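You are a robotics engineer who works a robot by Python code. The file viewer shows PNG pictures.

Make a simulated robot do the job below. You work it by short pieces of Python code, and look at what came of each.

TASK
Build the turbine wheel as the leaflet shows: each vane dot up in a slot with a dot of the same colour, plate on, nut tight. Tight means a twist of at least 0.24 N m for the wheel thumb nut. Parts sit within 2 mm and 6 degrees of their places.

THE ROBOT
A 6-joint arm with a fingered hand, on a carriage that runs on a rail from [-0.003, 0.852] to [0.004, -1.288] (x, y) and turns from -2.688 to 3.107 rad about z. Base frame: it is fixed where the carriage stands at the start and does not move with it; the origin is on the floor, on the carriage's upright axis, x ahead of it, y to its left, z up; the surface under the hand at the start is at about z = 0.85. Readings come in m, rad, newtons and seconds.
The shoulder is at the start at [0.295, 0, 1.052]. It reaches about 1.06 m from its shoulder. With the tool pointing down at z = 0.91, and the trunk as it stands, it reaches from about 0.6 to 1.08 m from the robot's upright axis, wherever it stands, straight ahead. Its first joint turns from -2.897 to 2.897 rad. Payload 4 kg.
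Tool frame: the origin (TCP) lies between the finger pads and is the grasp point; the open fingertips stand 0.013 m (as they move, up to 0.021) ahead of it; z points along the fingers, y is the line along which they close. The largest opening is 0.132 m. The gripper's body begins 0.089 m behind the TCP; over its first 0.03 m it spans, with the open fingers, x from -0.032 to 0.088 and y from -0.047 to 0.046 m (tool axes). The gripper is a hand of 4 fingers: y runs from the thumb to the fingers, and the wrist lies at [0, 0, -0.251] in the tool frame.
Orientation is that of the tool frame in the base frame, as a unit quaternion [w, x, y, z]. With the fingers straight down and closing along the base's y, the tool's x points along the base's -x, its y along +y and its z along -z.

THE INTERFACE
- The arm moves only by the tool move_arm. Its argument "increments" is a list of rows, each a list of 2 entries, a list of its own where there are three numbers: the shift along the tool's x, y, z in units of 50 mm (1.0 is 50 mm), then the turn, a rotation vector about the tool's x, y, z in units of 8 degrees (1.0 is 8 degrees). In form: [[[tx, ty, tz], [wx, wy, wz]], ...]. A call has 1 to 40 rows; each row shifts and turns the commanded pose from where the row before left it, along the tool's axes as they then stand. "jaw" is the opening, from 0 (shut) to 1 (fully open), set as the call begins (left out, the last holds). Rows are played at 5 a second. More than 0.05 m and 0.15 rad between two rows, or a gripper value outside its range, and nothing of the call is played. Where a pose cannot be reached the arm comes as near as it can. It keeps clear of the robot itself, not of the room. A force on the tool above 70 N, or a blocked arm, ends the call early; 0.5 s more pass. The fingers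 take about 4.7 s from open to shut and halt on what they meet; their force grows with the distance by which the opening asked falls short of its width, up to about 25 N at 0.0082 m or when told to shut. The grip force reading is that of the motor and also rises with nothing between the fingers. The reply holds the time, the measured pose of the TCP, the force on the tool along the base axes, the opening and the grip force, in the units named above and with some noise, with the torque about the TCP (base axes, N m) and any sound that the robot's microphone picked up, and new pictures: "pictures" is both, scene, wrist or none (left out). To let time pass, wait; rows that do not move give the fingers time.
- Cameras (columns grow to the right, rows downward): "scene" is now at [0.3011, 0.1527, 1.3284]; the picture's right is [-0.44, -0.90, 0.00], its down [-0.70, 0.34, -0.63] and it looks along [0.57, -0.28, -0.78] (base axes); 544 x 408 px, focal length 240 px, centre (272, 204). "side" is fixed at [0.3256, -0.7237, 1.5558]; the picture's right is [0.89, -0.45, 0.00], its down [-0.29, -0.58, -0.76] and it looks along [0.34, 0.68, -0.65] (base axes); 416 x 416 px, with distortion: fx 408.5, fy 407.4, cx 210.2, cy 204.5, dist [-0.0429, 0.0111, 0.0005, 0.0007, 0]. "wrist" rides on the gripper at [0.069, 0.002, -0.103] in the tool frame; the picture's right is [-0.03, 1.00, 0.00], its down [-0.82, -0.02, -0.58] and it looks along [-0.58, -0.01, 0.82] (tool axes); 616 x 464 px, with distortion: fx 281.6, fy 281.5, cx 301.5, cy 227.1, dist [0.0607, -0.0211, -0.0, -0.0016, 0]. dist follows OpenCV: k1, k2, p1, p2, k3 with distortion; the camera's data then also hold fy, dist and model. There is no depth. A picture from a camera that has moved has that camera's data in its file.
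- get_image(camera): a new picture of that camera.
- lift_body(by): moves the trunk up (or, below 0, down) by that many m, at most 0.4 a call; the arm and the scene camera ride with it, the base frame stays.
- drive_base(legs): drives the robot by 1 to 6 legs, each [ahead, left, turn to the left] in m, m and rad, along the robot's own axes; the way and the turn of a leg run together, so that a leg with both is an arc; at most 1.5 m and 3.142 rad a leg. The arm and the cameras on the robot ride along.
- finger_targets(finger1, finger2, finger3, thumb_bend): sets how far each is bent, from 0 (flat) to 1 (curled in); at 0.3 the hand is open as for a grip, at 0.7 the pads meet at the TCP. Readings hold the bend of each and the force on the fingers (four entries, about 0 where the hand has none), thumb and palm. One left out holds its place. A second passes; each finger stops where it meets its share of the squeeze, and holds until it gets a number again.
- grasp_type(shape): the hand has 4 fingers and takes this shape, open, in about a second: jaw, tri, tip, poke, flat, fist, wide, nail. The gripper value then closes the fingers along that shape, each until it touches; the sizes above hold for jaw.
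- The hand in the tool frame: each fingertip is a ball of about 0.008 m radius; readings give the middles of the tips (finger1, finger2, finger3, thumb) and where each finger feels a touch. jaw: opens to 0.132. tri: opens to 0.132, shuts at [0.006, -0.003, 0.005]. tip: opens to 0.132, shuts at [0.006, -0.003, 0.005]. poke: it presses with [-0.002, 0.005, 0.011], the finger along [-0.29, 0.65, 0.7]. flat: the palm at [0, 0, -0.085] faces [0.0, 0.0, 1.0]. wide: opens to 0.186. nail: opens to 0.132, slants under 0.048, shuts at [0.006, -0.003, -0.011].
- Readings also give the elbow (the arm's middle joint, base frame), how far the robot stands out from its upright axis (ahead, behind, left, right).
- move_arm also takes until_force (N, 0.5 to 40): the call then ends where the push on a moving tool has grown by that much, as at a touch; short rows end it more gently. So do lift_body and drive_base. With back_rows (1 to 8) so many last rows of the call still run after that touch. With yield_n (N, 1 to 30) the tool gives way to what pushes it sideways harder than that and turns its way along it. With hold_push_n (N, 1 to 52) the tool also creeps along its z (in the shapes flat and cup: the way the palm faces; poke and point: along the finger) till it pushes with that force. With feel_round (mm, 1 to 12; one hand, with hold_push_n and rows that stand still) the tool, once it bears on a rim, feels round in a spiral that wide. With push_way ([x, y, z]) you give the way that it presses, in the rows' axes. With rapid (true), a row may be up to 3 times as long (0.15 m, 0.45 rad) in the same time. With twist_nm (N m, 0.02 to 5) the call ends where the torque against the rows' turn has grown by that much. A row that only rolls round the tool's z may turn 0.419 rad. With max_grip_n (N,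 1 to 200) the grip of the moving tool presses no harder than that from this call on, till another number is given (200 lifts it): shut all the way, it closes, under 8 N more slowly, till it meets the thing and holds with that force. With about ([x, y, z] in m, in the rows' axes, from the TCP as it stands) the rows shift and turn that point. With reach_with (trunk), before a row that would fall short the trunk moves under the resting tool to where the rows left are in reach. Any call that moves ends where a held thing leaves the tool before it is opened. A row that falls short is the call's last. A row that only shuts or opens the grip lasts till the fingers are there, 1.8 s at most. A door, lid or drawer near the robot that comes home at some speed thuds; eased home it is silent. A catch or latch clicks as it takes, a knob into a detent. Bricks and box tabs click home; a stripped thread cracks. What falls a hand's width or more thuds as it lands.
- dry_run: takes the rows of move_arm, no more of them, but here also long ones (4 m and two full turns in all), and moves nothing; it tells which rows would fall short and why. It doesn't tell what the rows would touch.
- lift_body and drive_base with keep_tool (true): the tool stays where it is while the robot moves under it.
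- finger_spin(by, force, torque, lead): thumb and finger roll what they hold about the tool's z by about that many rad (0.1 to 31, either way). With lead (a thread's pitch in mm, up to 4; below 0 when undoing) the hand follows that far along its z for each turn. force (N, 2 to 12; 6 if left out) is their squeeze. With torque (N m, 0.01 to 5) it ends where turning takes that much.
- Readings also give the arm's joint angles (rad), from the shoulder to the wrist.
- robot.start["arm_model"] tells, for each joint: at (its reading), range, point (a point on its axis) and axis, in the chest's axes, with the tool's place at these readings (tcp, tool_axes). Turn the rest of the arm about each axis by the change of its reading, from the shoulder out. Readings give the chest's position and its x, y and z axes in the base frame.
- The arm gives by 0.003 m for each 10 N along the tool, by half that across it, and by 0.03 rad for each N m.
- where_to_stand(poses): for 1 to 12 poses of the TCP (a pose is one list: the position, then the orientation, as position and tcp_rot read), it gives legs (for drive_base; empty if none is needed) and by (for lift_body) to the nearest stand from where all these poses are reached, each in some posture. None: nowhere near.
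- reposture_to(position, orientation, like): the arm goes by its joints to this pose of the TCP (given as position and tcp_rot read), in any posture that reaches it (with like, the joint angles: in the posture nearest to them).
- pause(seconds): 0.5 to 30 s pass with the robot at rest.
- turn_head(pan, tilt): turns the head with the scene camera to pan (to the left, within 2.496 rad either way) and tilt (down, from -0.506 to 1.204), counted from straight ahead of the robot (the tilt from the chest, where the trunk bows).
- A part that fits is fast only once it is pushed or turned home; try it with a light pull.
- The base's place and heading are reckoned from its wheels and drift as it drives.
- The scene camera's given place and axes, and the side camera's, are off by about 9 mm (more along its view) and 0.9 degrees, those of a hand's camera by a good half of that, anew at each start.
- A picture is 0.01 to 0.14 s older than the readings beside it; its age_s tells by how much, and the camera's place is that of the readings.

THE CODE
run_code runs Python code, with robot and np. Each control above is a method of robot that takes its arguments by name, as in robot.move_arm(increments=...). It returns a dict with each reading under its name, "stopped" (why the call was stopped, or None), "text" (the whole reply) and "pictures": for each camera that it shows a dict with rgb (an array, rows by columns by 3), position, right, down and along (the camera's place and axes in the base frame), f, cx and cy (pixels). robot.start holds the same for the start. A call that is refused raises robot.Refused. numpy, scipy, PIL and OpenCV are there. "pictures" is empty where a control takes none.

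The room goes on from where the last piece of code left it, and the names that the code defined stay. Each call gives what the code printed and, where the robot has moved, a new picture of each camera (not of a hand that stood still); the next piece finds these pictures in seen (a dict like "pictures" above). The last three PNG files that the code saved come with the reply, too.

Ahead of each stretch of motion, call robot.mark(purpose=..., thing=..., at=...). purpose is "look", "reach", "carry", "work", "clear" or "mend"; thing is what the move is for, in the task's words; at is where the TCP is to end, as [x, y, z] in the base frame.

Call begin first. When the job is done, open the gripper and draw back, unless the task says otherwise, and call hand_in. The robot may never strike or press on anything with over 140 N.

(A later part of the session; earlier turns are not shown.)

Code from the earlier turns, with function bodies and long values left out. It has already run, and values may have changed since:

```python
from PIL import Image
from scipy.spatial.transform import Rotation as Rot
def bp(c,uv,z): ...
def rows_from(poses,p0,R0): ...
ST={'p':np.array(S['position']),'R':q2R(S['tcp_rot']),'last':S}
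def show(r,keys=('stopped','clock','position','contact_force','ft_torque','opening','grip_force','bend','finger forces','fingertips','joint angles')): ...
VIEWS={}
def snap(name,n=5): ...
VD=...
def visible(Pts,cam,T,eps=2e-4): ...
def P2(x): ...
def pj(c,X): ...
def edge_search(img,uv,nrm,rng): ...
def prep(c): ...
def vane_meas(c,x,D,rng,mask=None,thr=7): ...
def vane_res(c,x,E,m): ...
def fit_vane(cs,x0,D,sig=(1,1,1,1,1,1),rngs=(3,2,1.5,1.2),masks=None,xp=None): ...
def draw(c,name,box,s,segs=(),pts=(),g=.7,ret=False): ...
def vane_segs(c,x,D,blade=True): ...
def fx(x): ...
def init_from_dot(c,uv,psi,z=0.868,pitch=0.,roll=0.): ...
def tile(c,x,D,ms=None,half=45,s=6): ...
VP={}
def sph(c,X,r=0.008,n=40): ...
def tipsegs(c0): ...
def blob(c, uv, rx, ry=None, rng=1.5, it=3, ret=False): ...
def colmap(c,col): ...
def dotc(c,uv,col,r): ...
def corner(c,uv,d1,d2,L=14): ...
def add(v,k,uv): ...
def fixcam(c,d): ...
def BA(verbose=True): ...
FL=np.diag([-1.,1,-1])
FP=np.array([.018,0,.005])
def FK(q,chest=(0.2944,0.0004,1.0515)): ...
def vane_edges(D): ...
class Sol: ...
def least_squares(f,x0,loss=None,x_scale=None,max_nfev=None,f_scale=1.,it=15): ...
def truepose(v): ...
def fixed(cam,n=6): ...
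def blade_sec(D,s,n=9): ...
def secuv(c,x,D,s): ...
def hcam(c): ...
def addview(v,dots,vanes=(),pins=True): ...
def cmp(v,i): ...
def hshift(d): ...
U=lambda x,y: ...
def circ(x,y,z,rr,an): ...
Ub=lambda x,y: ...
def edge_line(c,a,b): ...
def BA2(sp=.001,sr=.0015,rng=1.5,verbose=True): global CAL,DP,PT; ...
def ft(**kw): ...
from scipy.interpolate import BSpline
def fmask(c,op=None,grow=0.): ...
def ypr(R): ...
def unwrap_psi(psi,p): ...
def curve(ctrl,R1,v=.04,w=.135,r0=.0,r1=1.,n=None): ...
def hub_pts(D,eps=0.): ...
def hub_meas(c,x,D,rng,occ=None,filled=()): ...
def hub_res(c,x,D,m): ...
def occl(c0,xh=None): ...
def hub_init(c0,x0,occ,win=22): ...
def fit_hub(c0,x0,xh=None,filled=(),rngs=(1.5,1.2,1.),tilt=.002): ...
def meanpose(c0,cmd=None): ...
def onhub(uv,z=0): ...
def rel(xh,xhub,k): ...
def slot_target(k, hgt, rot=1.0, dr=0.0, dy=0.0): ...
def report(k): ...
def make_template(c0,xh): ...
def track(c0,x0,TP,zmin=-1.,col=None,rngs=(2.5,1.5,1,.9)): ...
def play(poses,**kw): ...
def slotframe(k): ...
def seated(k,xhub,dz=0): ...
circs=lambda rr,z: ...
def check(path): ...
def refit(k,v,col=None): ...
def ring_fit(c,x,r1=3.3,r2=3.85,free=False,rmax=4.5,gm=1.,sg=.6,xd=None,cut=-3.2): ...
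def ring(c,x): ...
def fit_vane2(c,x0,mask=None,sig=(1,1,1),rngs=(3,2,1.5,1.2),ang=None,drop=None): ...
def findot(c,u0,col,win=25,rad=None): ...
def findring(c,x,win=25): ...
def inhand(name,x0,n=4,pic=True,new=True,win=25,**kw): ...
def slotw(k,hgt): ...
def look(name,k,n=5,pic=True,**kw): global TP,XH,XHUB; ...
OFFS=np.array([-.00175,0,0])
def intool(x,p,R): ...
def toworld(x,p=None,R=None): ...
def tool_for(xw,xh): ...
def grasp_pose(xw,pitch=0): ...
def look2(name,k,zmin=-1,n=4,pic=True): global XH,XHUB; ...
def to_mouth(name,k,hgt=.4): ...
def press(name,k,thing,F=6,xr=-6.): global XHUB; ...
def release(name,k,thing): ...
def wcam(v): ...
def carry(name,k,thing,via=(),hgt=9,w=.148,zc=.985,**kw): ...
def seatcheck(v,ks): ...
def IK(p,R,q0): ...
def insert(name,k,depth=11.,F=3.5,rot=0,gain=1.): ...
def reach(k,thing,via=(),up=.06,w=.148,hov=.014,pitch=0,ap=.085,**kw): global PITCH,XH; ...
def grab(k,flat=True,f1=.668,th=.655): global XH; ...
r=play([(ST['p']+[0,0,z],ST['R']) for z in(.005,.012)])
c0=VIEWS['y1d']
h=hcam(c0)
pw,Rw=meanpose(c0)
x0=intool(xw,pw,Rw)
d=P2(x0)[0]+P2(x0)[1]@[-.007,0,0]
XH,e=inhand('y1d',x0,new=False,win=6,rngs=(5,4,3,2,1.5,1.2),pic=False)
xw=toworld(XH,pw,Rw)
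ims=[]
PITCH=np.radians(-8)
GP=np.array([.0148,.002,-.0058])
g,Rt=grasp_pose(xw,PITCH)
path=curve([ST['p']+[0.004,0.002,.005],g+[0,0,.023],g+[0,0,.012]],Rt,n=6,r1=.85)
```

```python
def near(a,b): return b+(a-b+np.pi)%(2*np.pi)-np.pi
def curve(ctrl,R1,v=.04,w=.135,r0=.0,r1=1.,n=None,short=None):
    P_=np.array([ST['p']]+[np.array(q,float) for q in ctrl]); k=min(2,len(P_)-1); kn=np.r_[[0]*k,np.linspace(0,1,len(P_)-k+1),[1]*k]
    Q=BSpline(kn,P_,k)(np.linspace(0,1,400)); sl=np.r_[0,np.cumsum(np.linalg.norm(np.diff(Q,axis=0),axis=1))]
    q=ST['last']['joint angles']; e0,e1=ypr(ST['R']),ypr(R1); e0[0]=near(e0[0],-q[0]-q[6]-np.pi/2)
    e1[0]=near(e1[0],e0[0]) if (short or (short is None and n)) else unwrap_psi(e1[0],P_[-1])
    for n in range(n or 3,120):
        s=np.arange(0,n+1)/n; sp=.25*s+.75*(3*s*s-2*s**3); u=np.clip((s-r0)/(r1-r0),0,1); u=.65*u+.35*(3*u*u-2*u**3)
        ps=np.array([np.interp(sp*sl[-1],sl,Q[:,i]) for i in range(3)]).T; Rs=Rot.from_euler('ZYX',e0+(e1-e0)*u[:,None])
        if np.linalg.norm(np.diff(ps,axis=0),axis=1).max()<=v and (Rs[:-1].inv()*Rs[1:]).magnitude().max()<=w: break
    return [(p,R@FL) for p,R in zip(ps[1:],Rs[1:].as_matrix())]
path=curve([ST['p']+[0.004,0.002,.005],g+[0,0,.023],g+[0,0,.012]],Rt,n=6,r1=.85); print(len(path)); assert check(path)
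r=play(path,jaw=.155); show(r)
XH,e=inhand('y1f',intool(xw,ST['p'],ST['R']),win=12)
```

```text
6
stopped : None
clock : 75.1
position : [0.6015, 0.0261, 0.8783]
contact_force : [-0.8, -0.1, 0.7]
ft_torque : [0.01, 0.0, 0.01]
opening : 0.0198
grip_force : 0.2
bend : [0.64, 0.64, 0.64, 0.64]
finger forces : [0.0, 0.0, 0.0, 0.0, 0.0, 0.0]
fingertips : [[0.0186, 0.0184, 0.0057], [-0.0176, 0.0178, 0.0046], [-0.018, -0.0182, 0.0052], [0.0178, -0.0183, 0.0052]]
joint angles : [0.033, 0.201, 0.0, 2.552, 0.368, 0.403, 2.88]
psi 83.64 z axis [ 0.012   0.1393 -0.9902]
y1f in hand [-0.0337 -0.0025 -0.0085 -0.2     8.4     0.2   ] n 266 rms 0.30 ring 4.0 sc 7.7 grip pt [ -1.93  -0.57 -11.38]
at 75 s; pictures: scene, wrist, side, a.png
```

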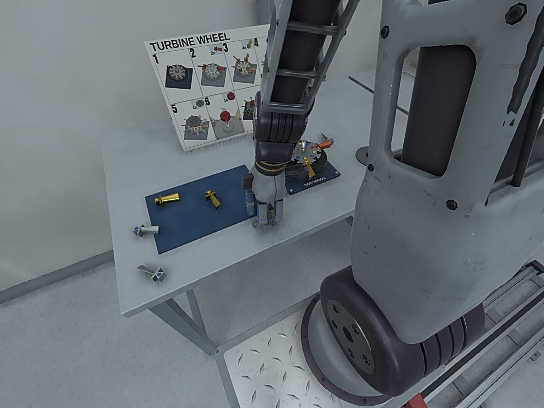

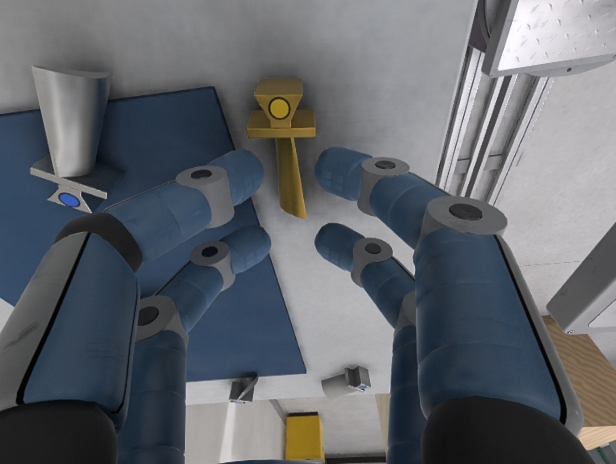

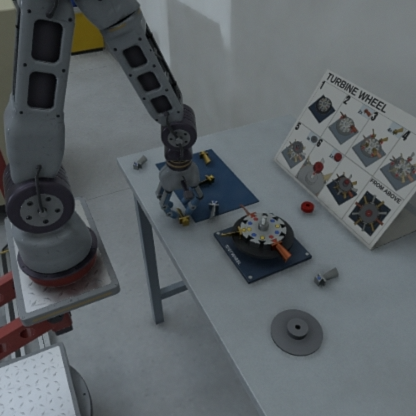

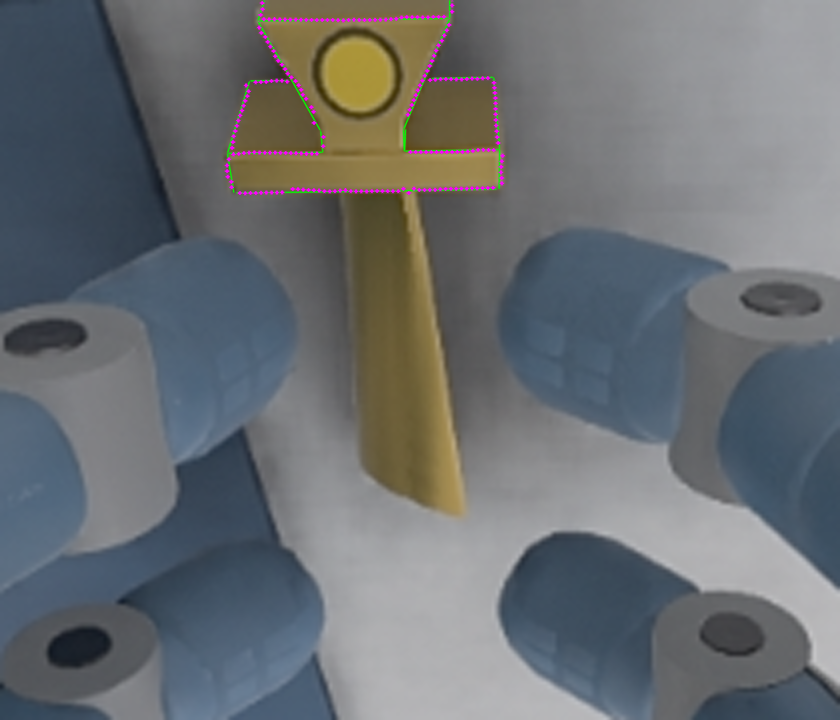

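```python
def inhand(name,x0,n=4,pic=True,new=True,win=25,**kw):
    c=snap(name,n) if new else VIEWS[name]; prep(c); h=hcam(c); x0=np.array(x0)
    d=P2(x0)[0]+P2(x0)[1]@[-.007,0,0]; u,sc=findring(h,x0,win); assert sc>3.2,('no dot',sc); x0[:3]+=bp(h,u,d[2])-d
    x,m,inf=fit_vane2(h,x0,fmask(c),**kw)
    e=1000*(P2(x)[0]+P2(x)[1]@GP-FL@FP); print(name,'in hand',fx(x),'n',inf['n'],'rms %.2f ring %.1f sc %.1f'%(inf['rms'],inf['ring'],sc),'grip pt',e.round(2)); c['inf']=inf; c['xh']=x
    if pic: draw(h,'a.png',(190,60,400,260),4,vane_segs(h,x,VD,False),[(m['uv'],(255,0,255))])
    return x,e
xw=toworld(XH); xw[4:]=0; g,Rt=grasp_pose(xw,PITCH)
r=play([(g+[0,0,z],ST['R']) for z in(.007,.003,0)],until_force=3); show(r); print(r.get('touch'))
XH,e=inhand('y1g',intool(xw,ST['p'],ST['R']),win=12)
```

```text
stopped : None
clock : 76.1
position : [0.6037, 0.0257, 0.8677]
contact_force : [-0.4, -0.6, 1.1]
ft_torque : [-0.02, 0.02, -0.01]
opening : 0.0199
grip_force : 0.1
bend : [0.64, 0.64, 0.64, 0.64]
finger forces : [0.8, 0.0, 0.1, 0.0, 0.1, 0.0]
fingertips : [[0.0183, 0.0173, 0.0045], [-0.0176, 0.0178, 0.0046], [-0.018, -0.0182, 0.0052], [0.0178, -0.0183, 0.0052]]
joint angles : [0.033, 0.234, 0.0, 2.555, 0.4, 0.37, 2.843]
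psi 83.64 z axis [ 0.012   0.1393 -0.9902]
[[0.0234, 0.0171, 0.0136], None, None, None]
y1g in hand [-0.0322 -0.0015  0.0014 -0.5     8.1    -0.3   ] n 290 rms 0.32 ring 3.9 sc 7.7 grip pt [-0.35  0.32 -1.47]
at 76 s; pictures: scene, wrist, side, a.png
```

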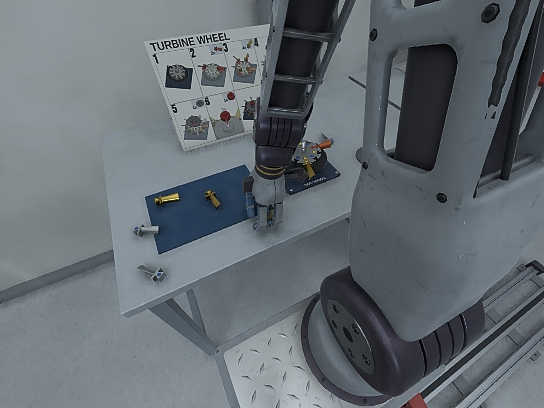

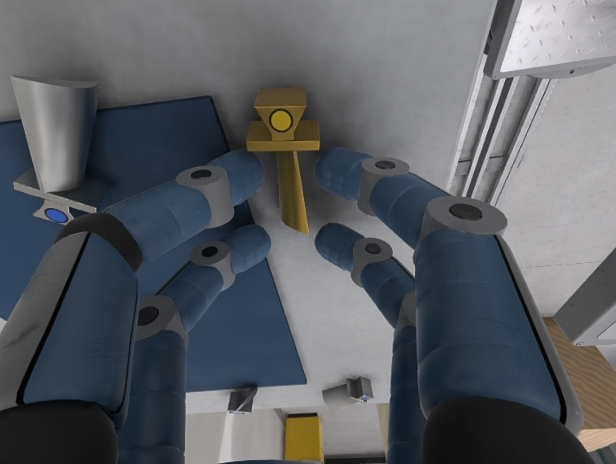

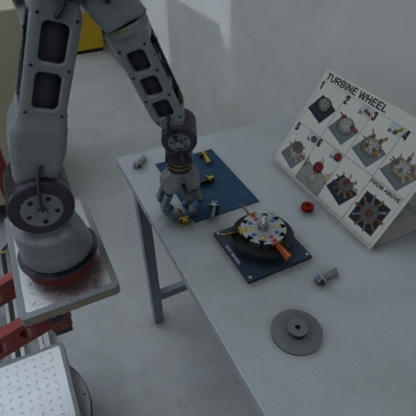

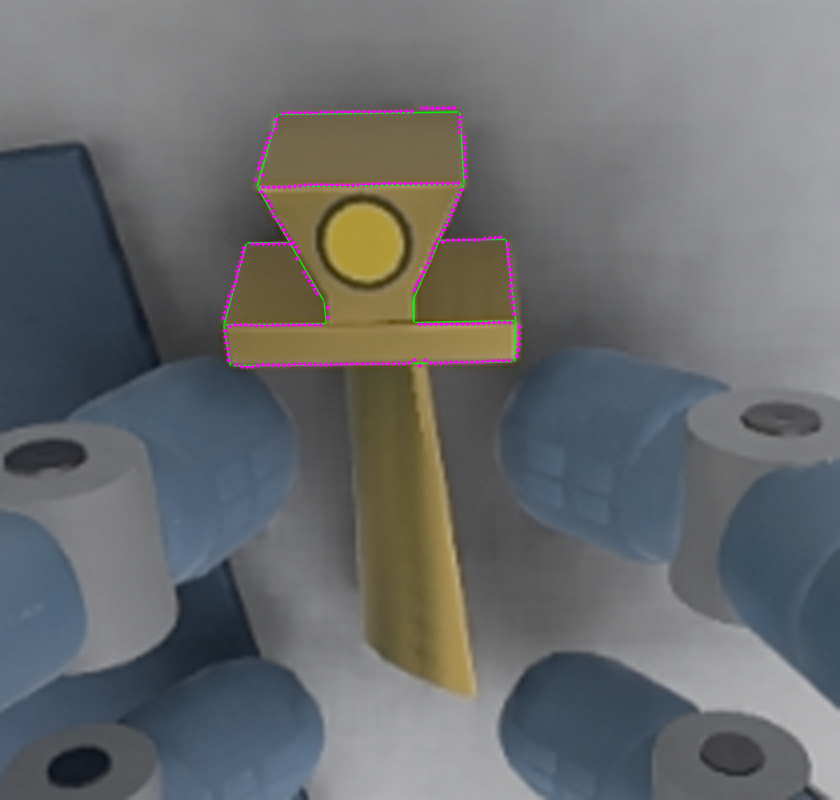

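```python
r=ft(finger1=.73,thumb_bend=.715); show(r); print(r.get('touch'))
def multi(name,x0,rolls=(0,10,20),pitches=(0,),yaws=(0,),new=True,win=25):
    c=snap(name,5) if new else VIEWS[name]; best=None
    for ro in rolls:
      for pi in pitches:
        for ya in yaws:
            x=np.array(x0); x[3:]+=np.radians([ya,pi,ro])
            try: x,e=inhand(name,x,new=False,pic=False,win=win,rngs=(5,4,3,2,1.5,1.2))
            except AssertionError as er: print(er); continue
            sc=c['inf']['n']/(c['inf']['rms']+.2)
            if best is None or sc>best[0]: best=(sc,x)
    return inhand(name,best[1],new=False,win=3,rngs=(1.5,1.2))
XH,e=multi('y1h',XH)
```

```text
stopped : None
clock : 77.3
position : [0.6037, 0.0257, 0.8676]
contact_force : [0.5, -0.8, 0.8]
ft_torque : [0.0, -0.02, 0.01]
opening : 0.0039
grip_force : 5.7
bend : [0.66, 0.64, 0.64, 0.71]
finger forces : [6.5, 0.1, 0.0, 0.0, 5.4, 0.1]
fingertips : [[0.0183, 0.014, 0.0054], [-0.0176, 0.0178, 0.0046], [-0.018, -0.0182, 0.0052], [0.0174, -0.0053, 0.0045]]
joint angles : [0.033, 0.234, 0.0, 2.557, 0.4, 0.37, 2.841]
psi 83.73 z axis [ 0.0118  0.1392 -0.9902]
[[0.019, 0.0081, 0.0057], None, None, [0.0193, 0.0015, 0.005]]
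y1h in hand [-0.0321  0.0032  0.0025  0.6     8.5     0.6   ] n 293 rms 0.28 ring 3.8 sc 7.7 grip pt [-0.31  5.44 -0.35]
y1h in hand [-0.0321  0.0032  0.0025  0.6     8.5     0.6   ] n 293 rms 0.28 ring 3.8 sc 7.4 grip pt [-0.31  5.44 -0.35]
y1h in hand [-0.0321  0.0032  0.0025  0.6     8.5     0.6   ] n 293 rms 0.28 ring 3.8 sc 5.9 grip pt [-0.31  5.44 -0.35]
y1h in hand [-0.0321  0.0032  0.0025  0.6     8.5     0.6   ] n 293 rms 0.28 ring 3.8 sc 7.7 grip pt [-0.31  5.44 -0.35]
at 77 s; pictures: scene, wrist, side, a.png
```

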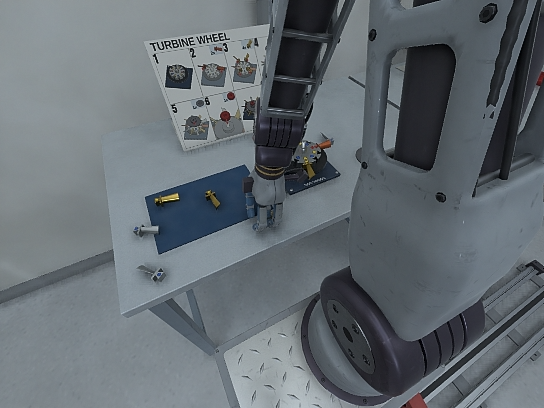

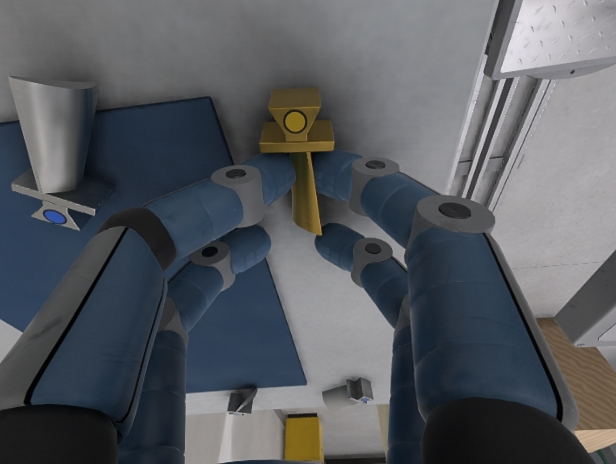

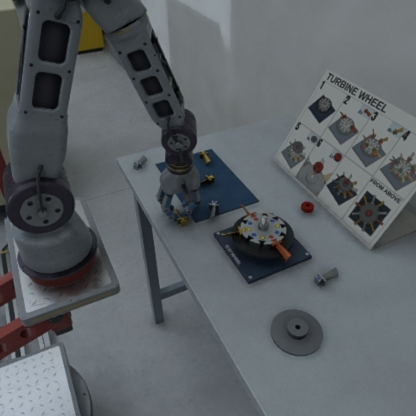

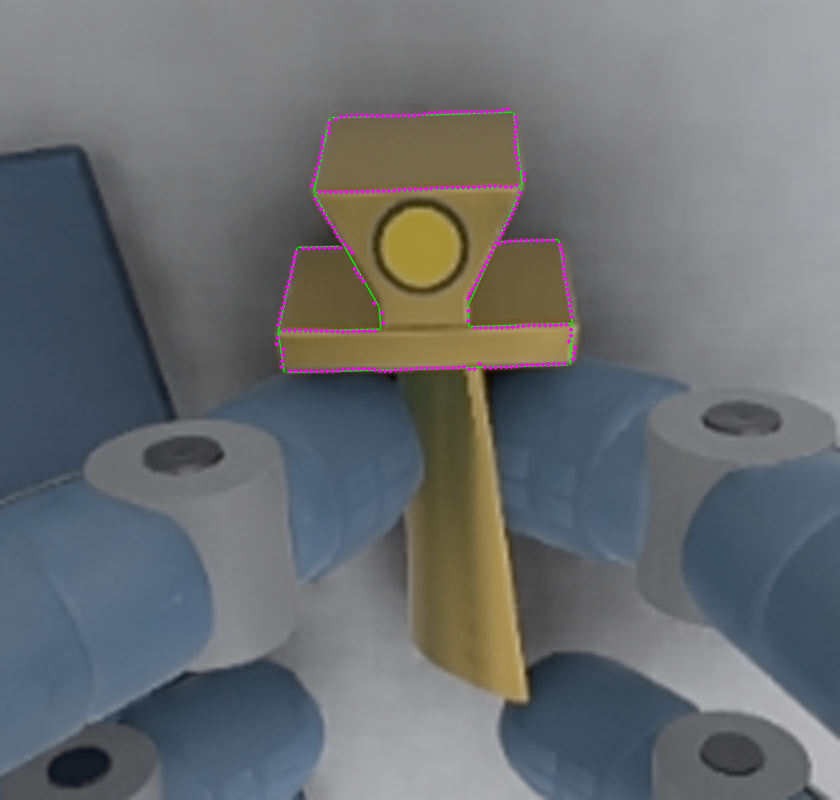

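```python
g,Rt=tool_for(slotw(9,-16),XH); robot.mark(purpose='carry',thing='second yellow-dot vane',at=g.tolist())
r=play([(ST['p']+[0,0,z],ST['R']) for z in(.005,.012)]); show(r,('clock','contact_force','finger forces','fingertips','touch','joint angles')); XH,e=inhand('y1i',XH,win=18,rngs=(5,4,3,2,1.5,1.2))
```

```text
clock : 78.1
contact_force : [-0.9, -0.5, -0.2]
finger forces : [4.8, 0.1, 0.1, 0.1, 4.3, 0.0]
fingertips : [[0.0183, 0.014, 0.0054], [-0.0176, 0.0178, 0.0046], [-0.018, -0.0182, 0.0052], [0.018, -0.0042, 0.0016]]
touch : [[0.0181, 0.0087, 0.005], None, None, [0.0187, 0.0024, 0.0054]]
joint angles : [0.033, 0.199, 0.0, 2.55, 0.367, 0.407, 2.878]
psi 83.74 z axis [ 0.0133  0.1405 -0.99  ]
y1i in hand [-0.033   0.0036  0.0003 -2.8     5.4     7.1   ] n 276 rms 0.33 ring 3.2 sc 7.3 grip pt [-0.67  5.58 -1.55]
at 78 s; pictures: scene, wrist, side, a.png
```

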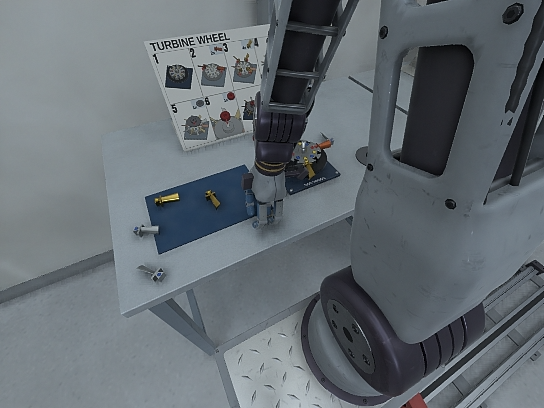

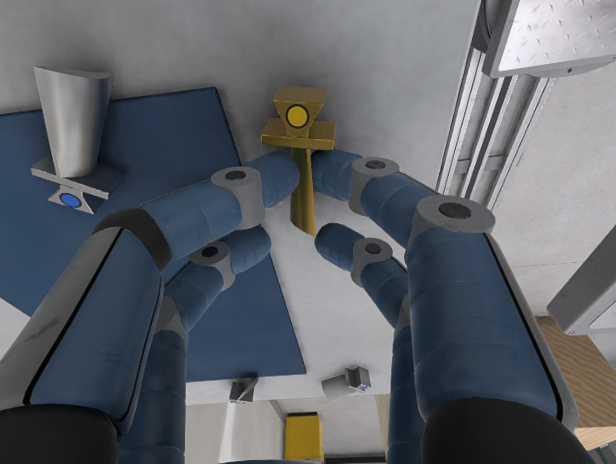

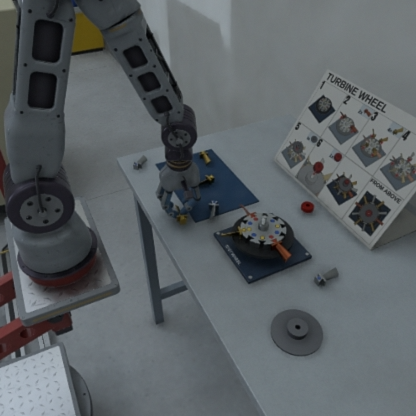

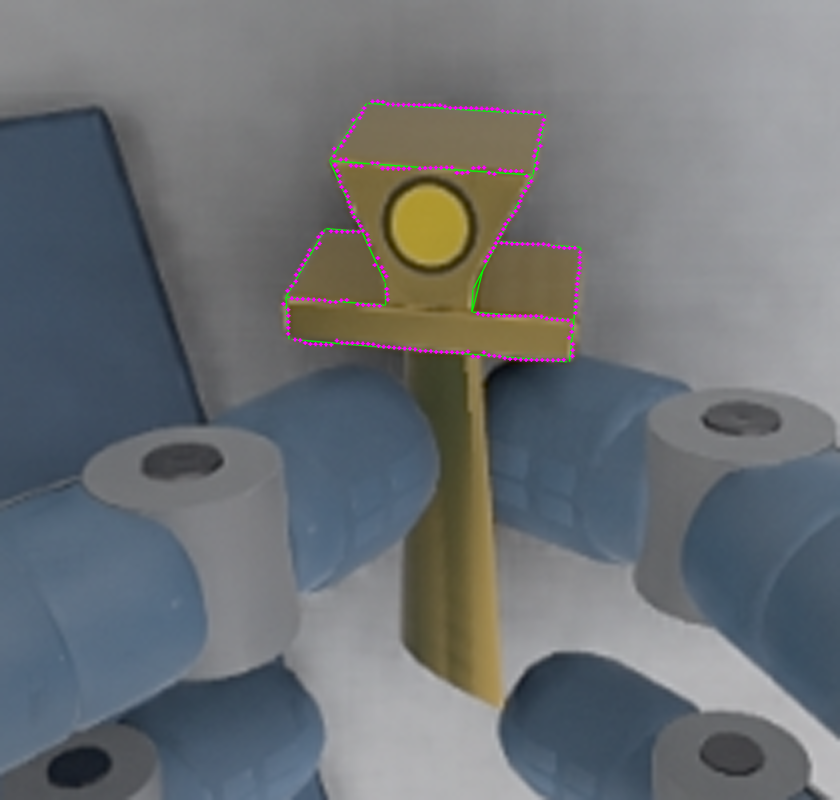

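```python
r=ft(finger1=.72); show(r,('clock','contact_force','bend','finger forces','fingertips','touch')); XH,e=multi('y1j',XH,rolls=(0,8))
```

```text
clock : 79.3
contact_force : [0.8, -0.4, 1.8]
bend : [0.71, 0.64, 0.64, 0.69]
finger forces : [6.6, 0.1, 0.0, 0.0, 6.1, 0.1]
fingertips : [[0.0184, 0.0061, 0.0042], [-0.0176, 0.0178, 0.0046], [-0.018, -0.0182, 0.0052], [0.0172, -0.0078, 0.0046]]
touch : [[0.0171, 0.0009, 0.0059], None, None, [0.0187, -0.0015, 0.0071]]
psi 83.73 z axis [ 0.0118  0.1392 -0.9902]
y1j in hand [-0.0316 -0.0062 -0.0079 -2.8    14.9    28.4   ] n 198 rms 0.40 ring 8.6 sc 4.0 grip pt [ -0.15  -2.31 -10.76]
y1j in hand [-0.0321 -0.0058 -0.0058 -1.4    14.3    31.5   ] n 283 rms 0.35 ring 5.3 sc 4.1 grip pt [-0.59 -1.36 -8.26]
y1j in hand [-0.0323 -0.0057 -0.005  -1.2    14.5    32.    ] n 336 rms 0.35 ring 5.0 sc 7.3 grip pt [-0.85 -1.19 -7.41]
at 79 s; pictures: scene, wrist, side, a.png
```

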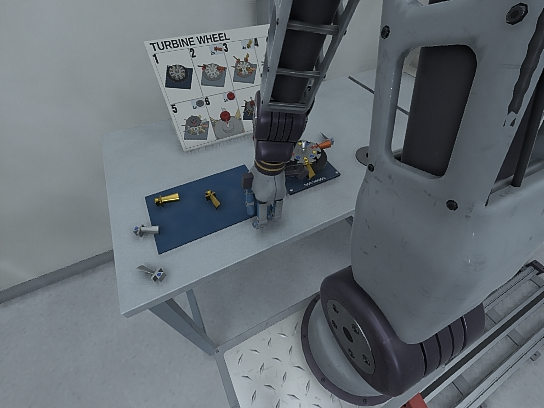

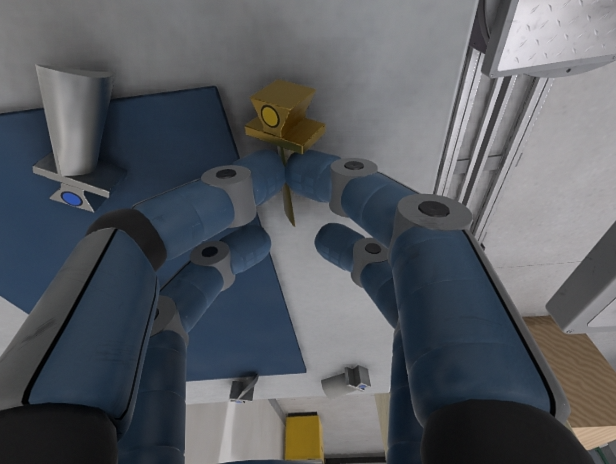

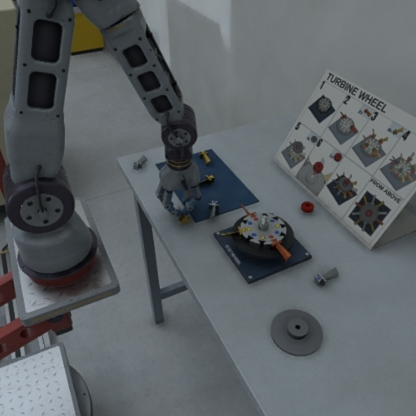

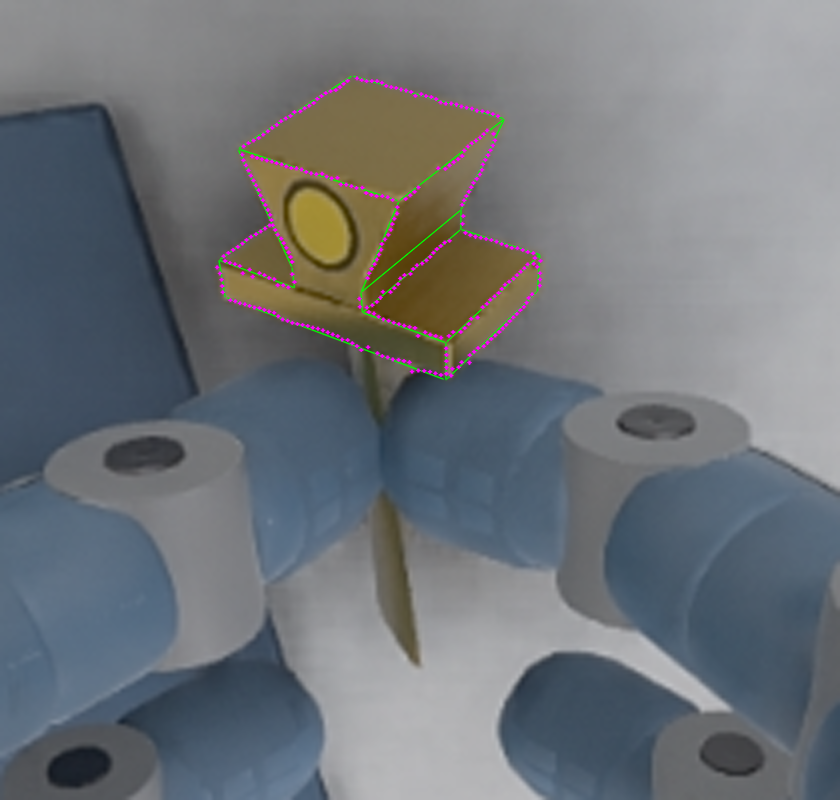

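```python
ims=[]
for v in('a7','h1','r2d','y4c','y4e2','y1c'):
    c0=VIEWS[v];h=hcam(c0); p,R=P2(c0['xh']); u=pj(h,p)[0]; print(v,fx(c0['xh']),c0['read']['fingertips'][0],c0['read']['fingertips'][3],[(1000*R.T@(FL@t-p)).round(1) for t in c0['read']['touch'] if t])
    ims.append(draw(h,None,(u[0]-52,u[1]-30,u[0]+52,u[1]+30),8,g=.8,ret=True)[:480,:832])
Image.fromarray(np.vstack([np.hstack(ims[i:i+2]) for i in(0,2,4)])).save('a.png')
```

```text
a7 [-0.02    0.0043 -0.0008  0.4     4.4    -4.2   ] [0.0177, 0.0227, 0.0069] [0.0178, -0.0139, 0.0039] [array([ 2.1, 14. , -7. ]), array([  1.8, -13.5,  -5. ])]
h1 [-0.0198  0.0064 -0.0017 -2.1     6.3    -9.6   ] [0.0186, 0.0241, 0.0072] [0.0195, -0.0129, 0.0041] [array([ 1.5, 12.3, -2.6]), array([  1.9, -12.9,  -4.8])]
r2d [-0.02   -0.0035 -0.0033  0.5     0.5     0.5   ] [0.0182, 0.0153, 0.0054] [0.0178, -0.0212, 0.0062] [array([ 2.2, 12.8, -2.3]), array([  1.2, -12.8,  -2.6])]
y4c [-0.0205 -0.0008 -0.0033 -0.4     0.4    -0.6   ] [0.0184, 0.0168, 0.0057] [0.0178, -0.0186, 0.0067] [array([ 2.3, 13.2, -2.6]), array([39.5, 26.1, -9.9]), array([  2.7, -13.3,  -3.1])]
y4e2 [-0.0194  0.0022 -0.0031 -1.     13.2    -2.    ] [0.0185, 0.0207, 0.0071] [0.0178, -0.0148, 0.0059] [array([ 1.8, 14.6, -1.7]), array([  1.9, -12.3,  -3.9])]
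y1c [-0.0207  0.001  -0.0052 -0.9     9.2    -3.    ] [0.0186, 0.0193, 0.0077] [0.0177, -0.0171, 0.0051] [array([ 2.1, 13.3, -0.9]), array([  1.3, -12.3,  -0.4])]
at 79 s; pictures: a.png
```

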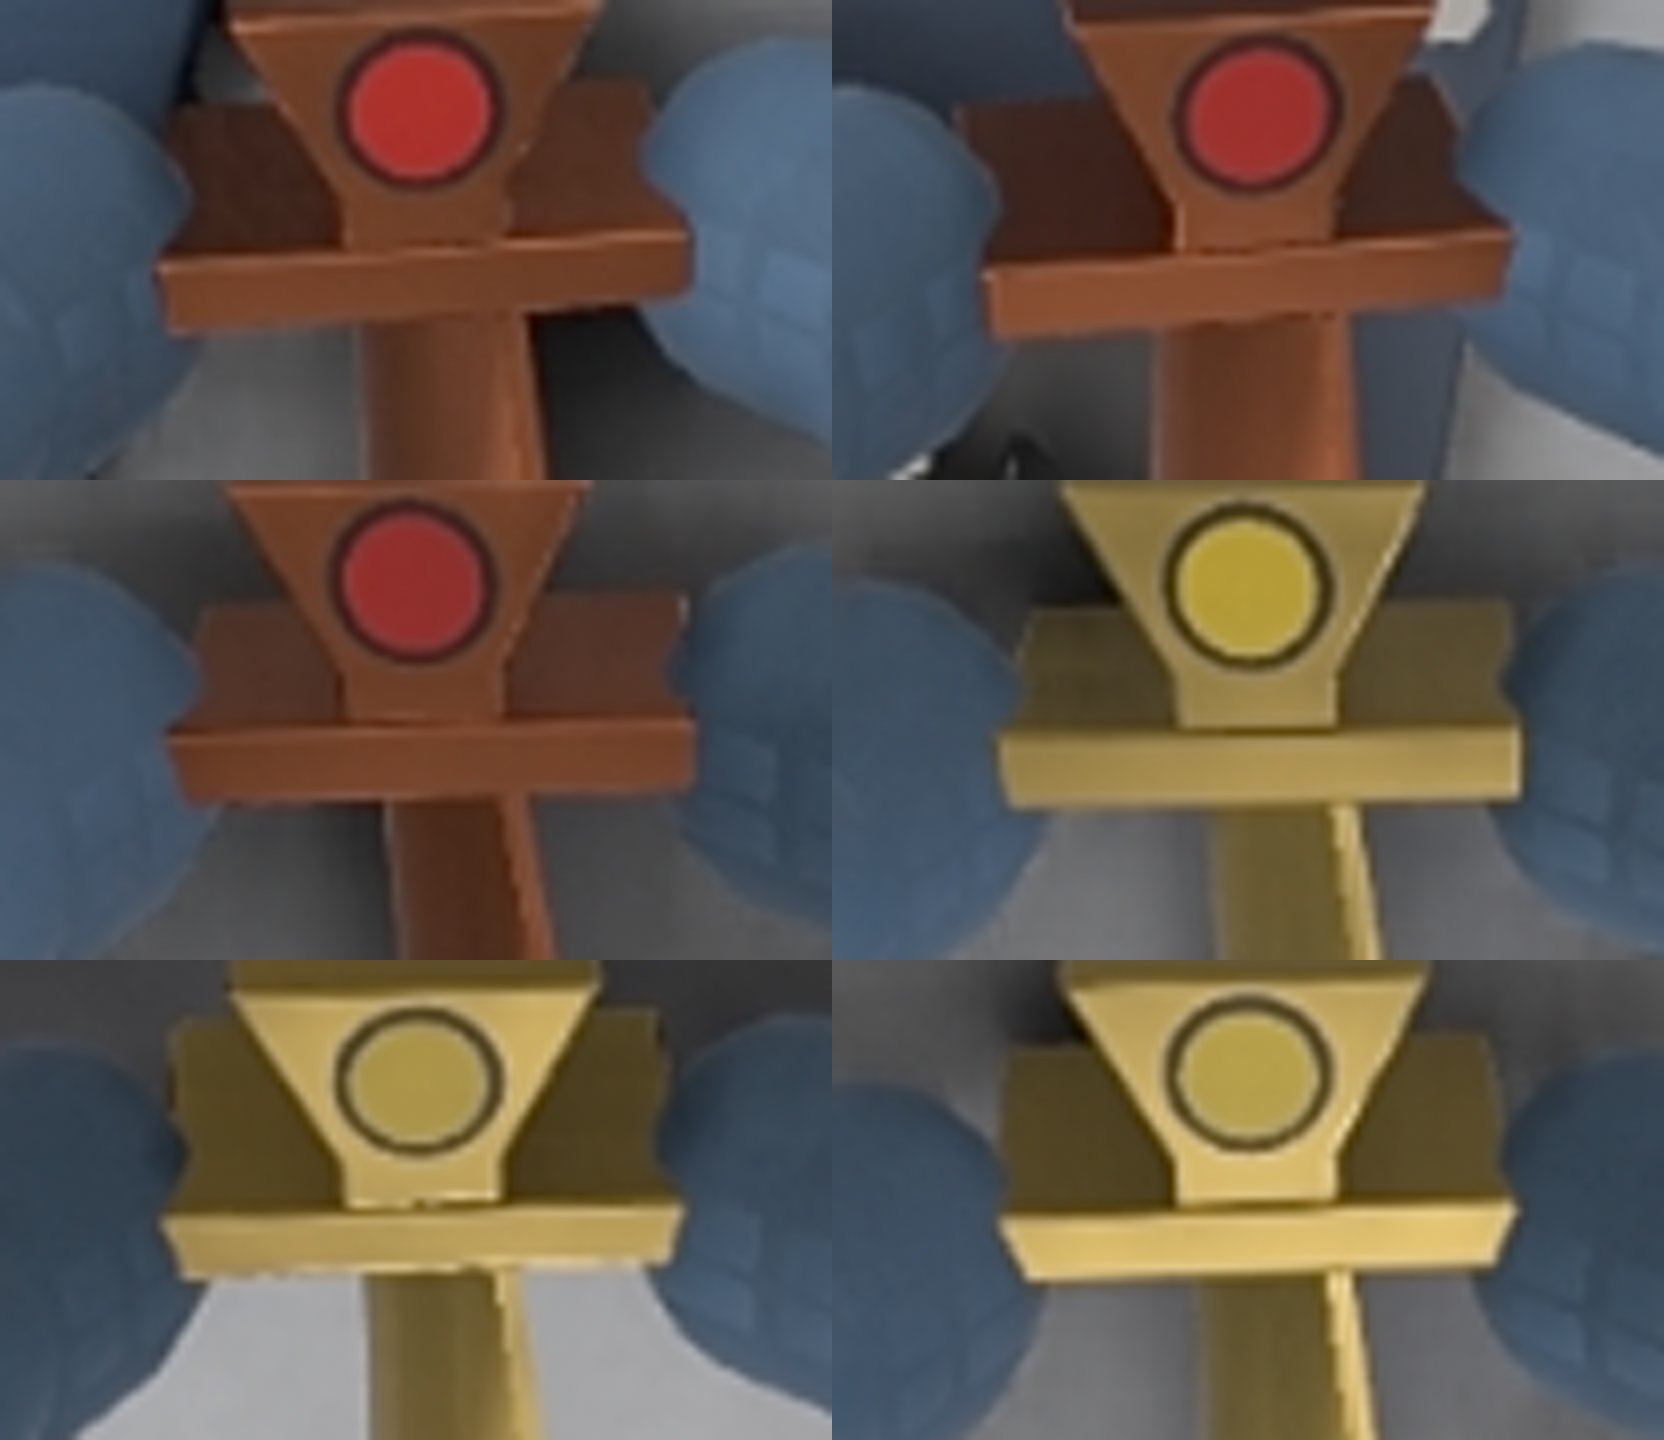

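```python
robot.mark(purpose='mend',thing='second yellow-dot vane',at=ST['p'].tolist())
r=play([(ST['p'],ST['R'])]*2,jaw=.27); show(r,('clock','contact_force','finger forces','opening'))
GP=np.array([.0001,0,-.0003])
XH,e=multi('y1k',intool(xw,ST['p'],ST['R']),rolls=(0,),yaws=(-8,0,8),win=30); print(fx(toworld(XH)))
```

```text
clock : 81.1
contact_force : [-0.1, -0.2, -0.6]
finger forces : [0.0, 0.0, 0.0, 0.0, 0.1, 0.1]
opening : 0.0354
psi 83.73 z axis [ 0.0118  0.1392 -0.9902]
y1k in hand [-0.0331  0.0002 -0.0091 -9.6     8.1    -1.9   ] n 270 rms 0.31 ring 4.2 sc 7.7 grip pt [-15.03   0.19  -4.37]
y1k in hand [-0.0331  0.0002 -0.0091 -9.6     8.1    -1.9   ] n 270 rms 0.31 ring 4.2 sc 7.7 grip pt [-15.03   0.19  -4.37]
y1k in hand [-0.0331  0.0002 -0.0091 -9.6     8.1    -1.9   ] n 270 rms 0.31 ring 4.2 sc 7.7 grip pt [-15.03   0.19  -4.37]
y1k in hand [-0.0331  0.0002 -0.0091 -9.6     8.1    -1.9   ] n 270 rms 0.31 ring 4.2 sc 7.7 grip pt [-15.03   0.19  -4.37]
[ 0.5988 -0.0082  0.8651 74.2     0.2    -0.6   ]
at 81 s; pictures: scene, wrist, side, a.png
```

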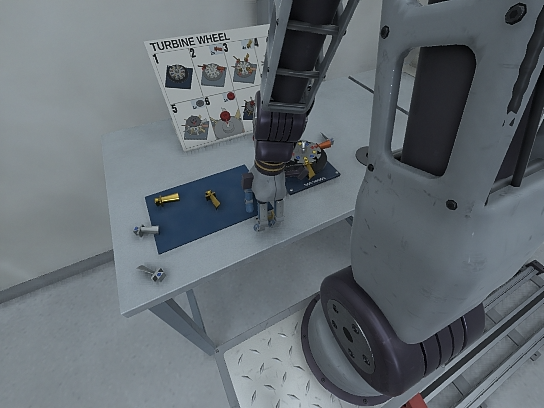

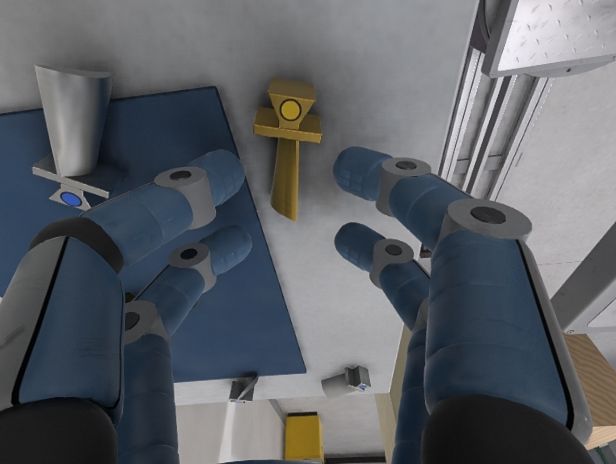

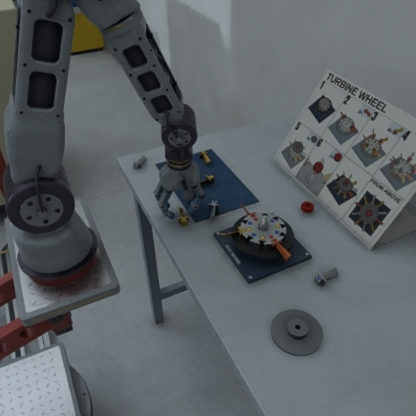

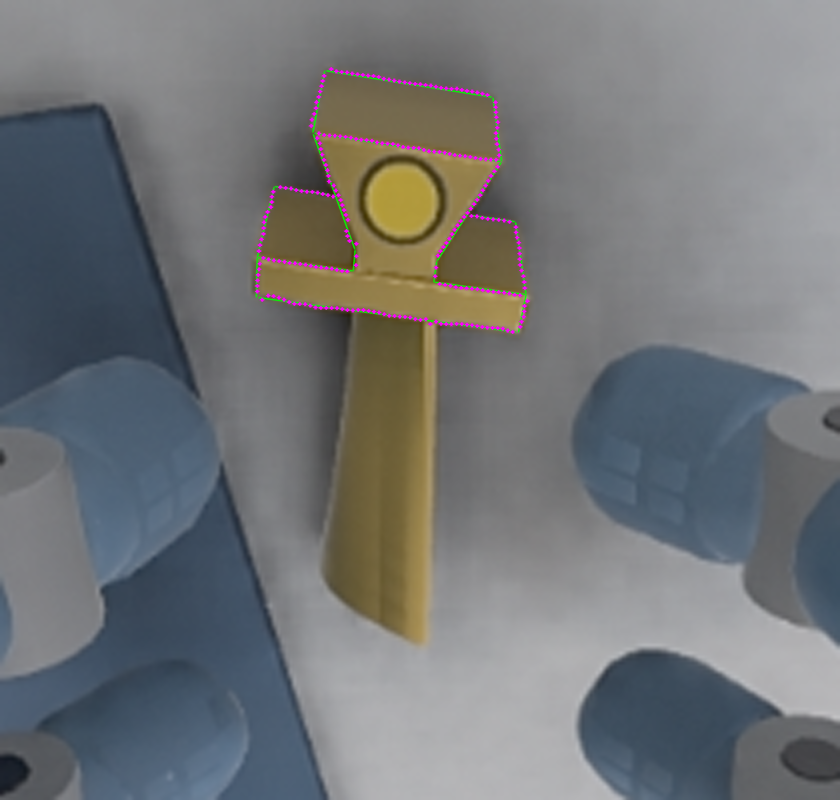

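```python
xw=toworld(XH); xw[4:]=0
def grasp_pose(xw,pitch=0,roll=0):
    p,R=P2(xw); y=R[:,1]; xh=np.cross(y,[0,0,1]); xh/=np.linalg.norm(xh); Hh=np.c_[xh,y,np.cross(xh,y)]@Rot.from_euler('XY',[roll,pitch]).as_matrix()
    return p+R@GP-Hh@(FL@FP+OFFS),Hh@FL
for pit,ro in[(-8,0),(-9,2),(-10,2),(-11,2),(-11,3),(-12,3),(-12,4)]:
    g,Rt=grasp_pose(xw,np.radians(pit),np.radians(ro)); print(pit,ro,g,IK(g,Rt,[0,.2,0,2.5,0,.4,2.7]).round(3),IK(g+[0,0,.012],Rt,[0,.2,0,2.5,0,.4,2.7])[6].round(3),robot.dry_run(increments=rows_from([(g,Rt)],ST['p'],ST['R']))['text'].split('\n')[0][:110])
```

```text
-8 0 [0.604  0.01   0.8725] [0.08  0.211 0.    2.561 0.39  0.367 2.973] 3.014 every row is in reach
-9 2 [0.6042 0.0098 0.8729] [0.1   0.225 0.    2.54  0.409 0.414 2.942] 2.98 every row is in reach
-10 2 [0.6042 0.0097 0.8732] [0.114 0.225 0.    2.543 0.451 0.418 2.889] 2.931 every row is in reach
-11 2 [0.6041 0.0095 0.8735] [0.128 0.225 0.    2.545 0.491 0.423 2.837] 2.882 every row is in reach
-11 3 [0.6043 0.0095 0.8735] [0.13  0.232 0.    2.533 0.475 0.444 2.855] 2.896 every row is in reach
-12 3 [0.6043 0.0093 0.8738] [0.145 0.233 0.    2.535 0.512 0.449 2.807] 2.85 every row is in reach
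-12 4 [0.6044 0.0093 0.8738] [0.146 0.24  0.    2.524 0.495 0.469 2.825] 2.865 every row is in reach
at 81 s; pictures: scene, wrist, side
```

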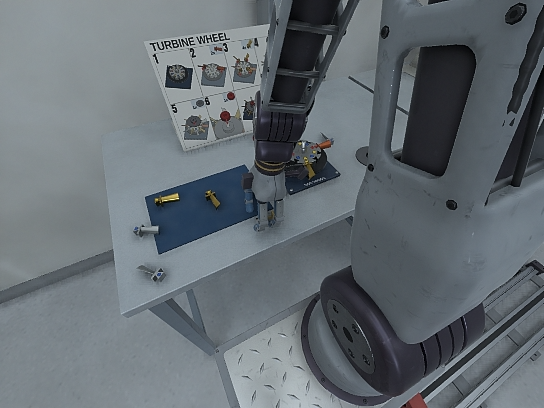

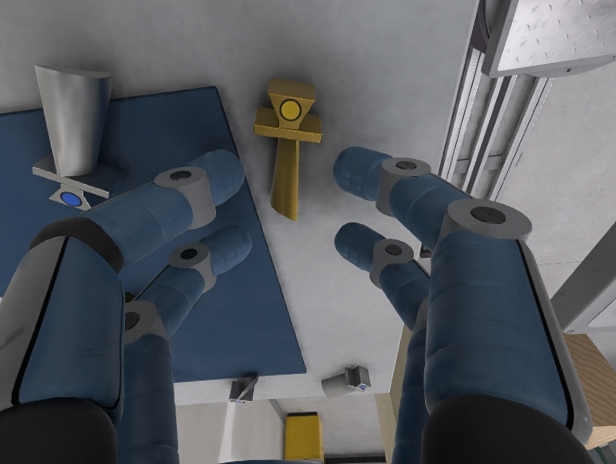

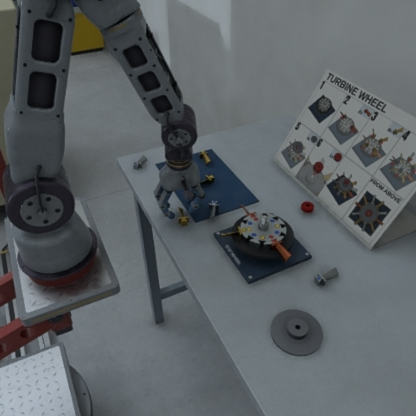

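```python
GP=np.array([.0001,0,-.0006])
g,Rt=grasp_pose(xw,np.radians(-10),np.radians(2)); robot.mark(purpose='mend',thing='second yellow-dot vane',at=g.tolist())
r=play(curve([g+[0,0,.004],g],Rt,n=4,r1=.75)); show(r,('clock','contact_force','finger forces','joint angles'))
XH,e=inhand('y1l',intool(xw,ST['p'],ST['R']),win=10)
if abs(e[0])<.7 and abs(e[1])<1.8 and -.7<e[2]<.9:
    r=ft(finger1=.668,thumb_bend=.655); show(r,('clock','contact_force','finger forces','fingertips','touch')); XH,e=inhand('y1m',XH,win=18)
    h=hcam(VIEWS['y1m']); u=pj(h,XH[:3])[0]; draw(h,'b.png',(u[0]-52,u[1]-30,u[0]+52,u[1]+30),8,g=.8)
```

```text
clock : 82.3
contact_force : [0.2, -0.2, -0.2]
finger forces : [0.1, 0.0, 0.1, 0.0, 0.2, 0.0]
joint angles : [0.112, 0.227, 0.0, 2.545, 0.459, 0.415, 2.883]
psi 73.91 z axis [ 0.015   0.1785 -0.9838]
y1l in hand [-0.0184  0.0001 -0.0045  0.3    10.3    -1.8   ] n 260 rms 0.29 ring 4.5 sc 7.7 grip pt [-0.43  0.07 -0.14]
clock : 83.1
contact_force : [-1.9, 0.5, 2.4]
finger forces : [6.2, 0.0, 0.0, 0.0, 5.3, 0.1]
fingertips : [[0.0181, 0.0198, 0.0072], [-0.0185, 0.026, 0.005], [-0.0177, -0.0263, 0.0063], [0.0182, -0.0185, 0.0077]]
touch : [[0.0179, 0.0133, 0.0068], None, None, [0.0177, -0.0118, 0.0072]]
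psi 73.89 z axis [ 0.0106  0.1777 -0.984 ]
y1m in hand [-0.0178  0.0013 -0.0053  0.5    10.2    -2.7   ] n 214 rms 0.33 ring 4.7 sc 7.7 grip pt [ 0.23  1.29 -0.91]
at 83 s; pictures: scene, wrist, side, a.png, b.png
```

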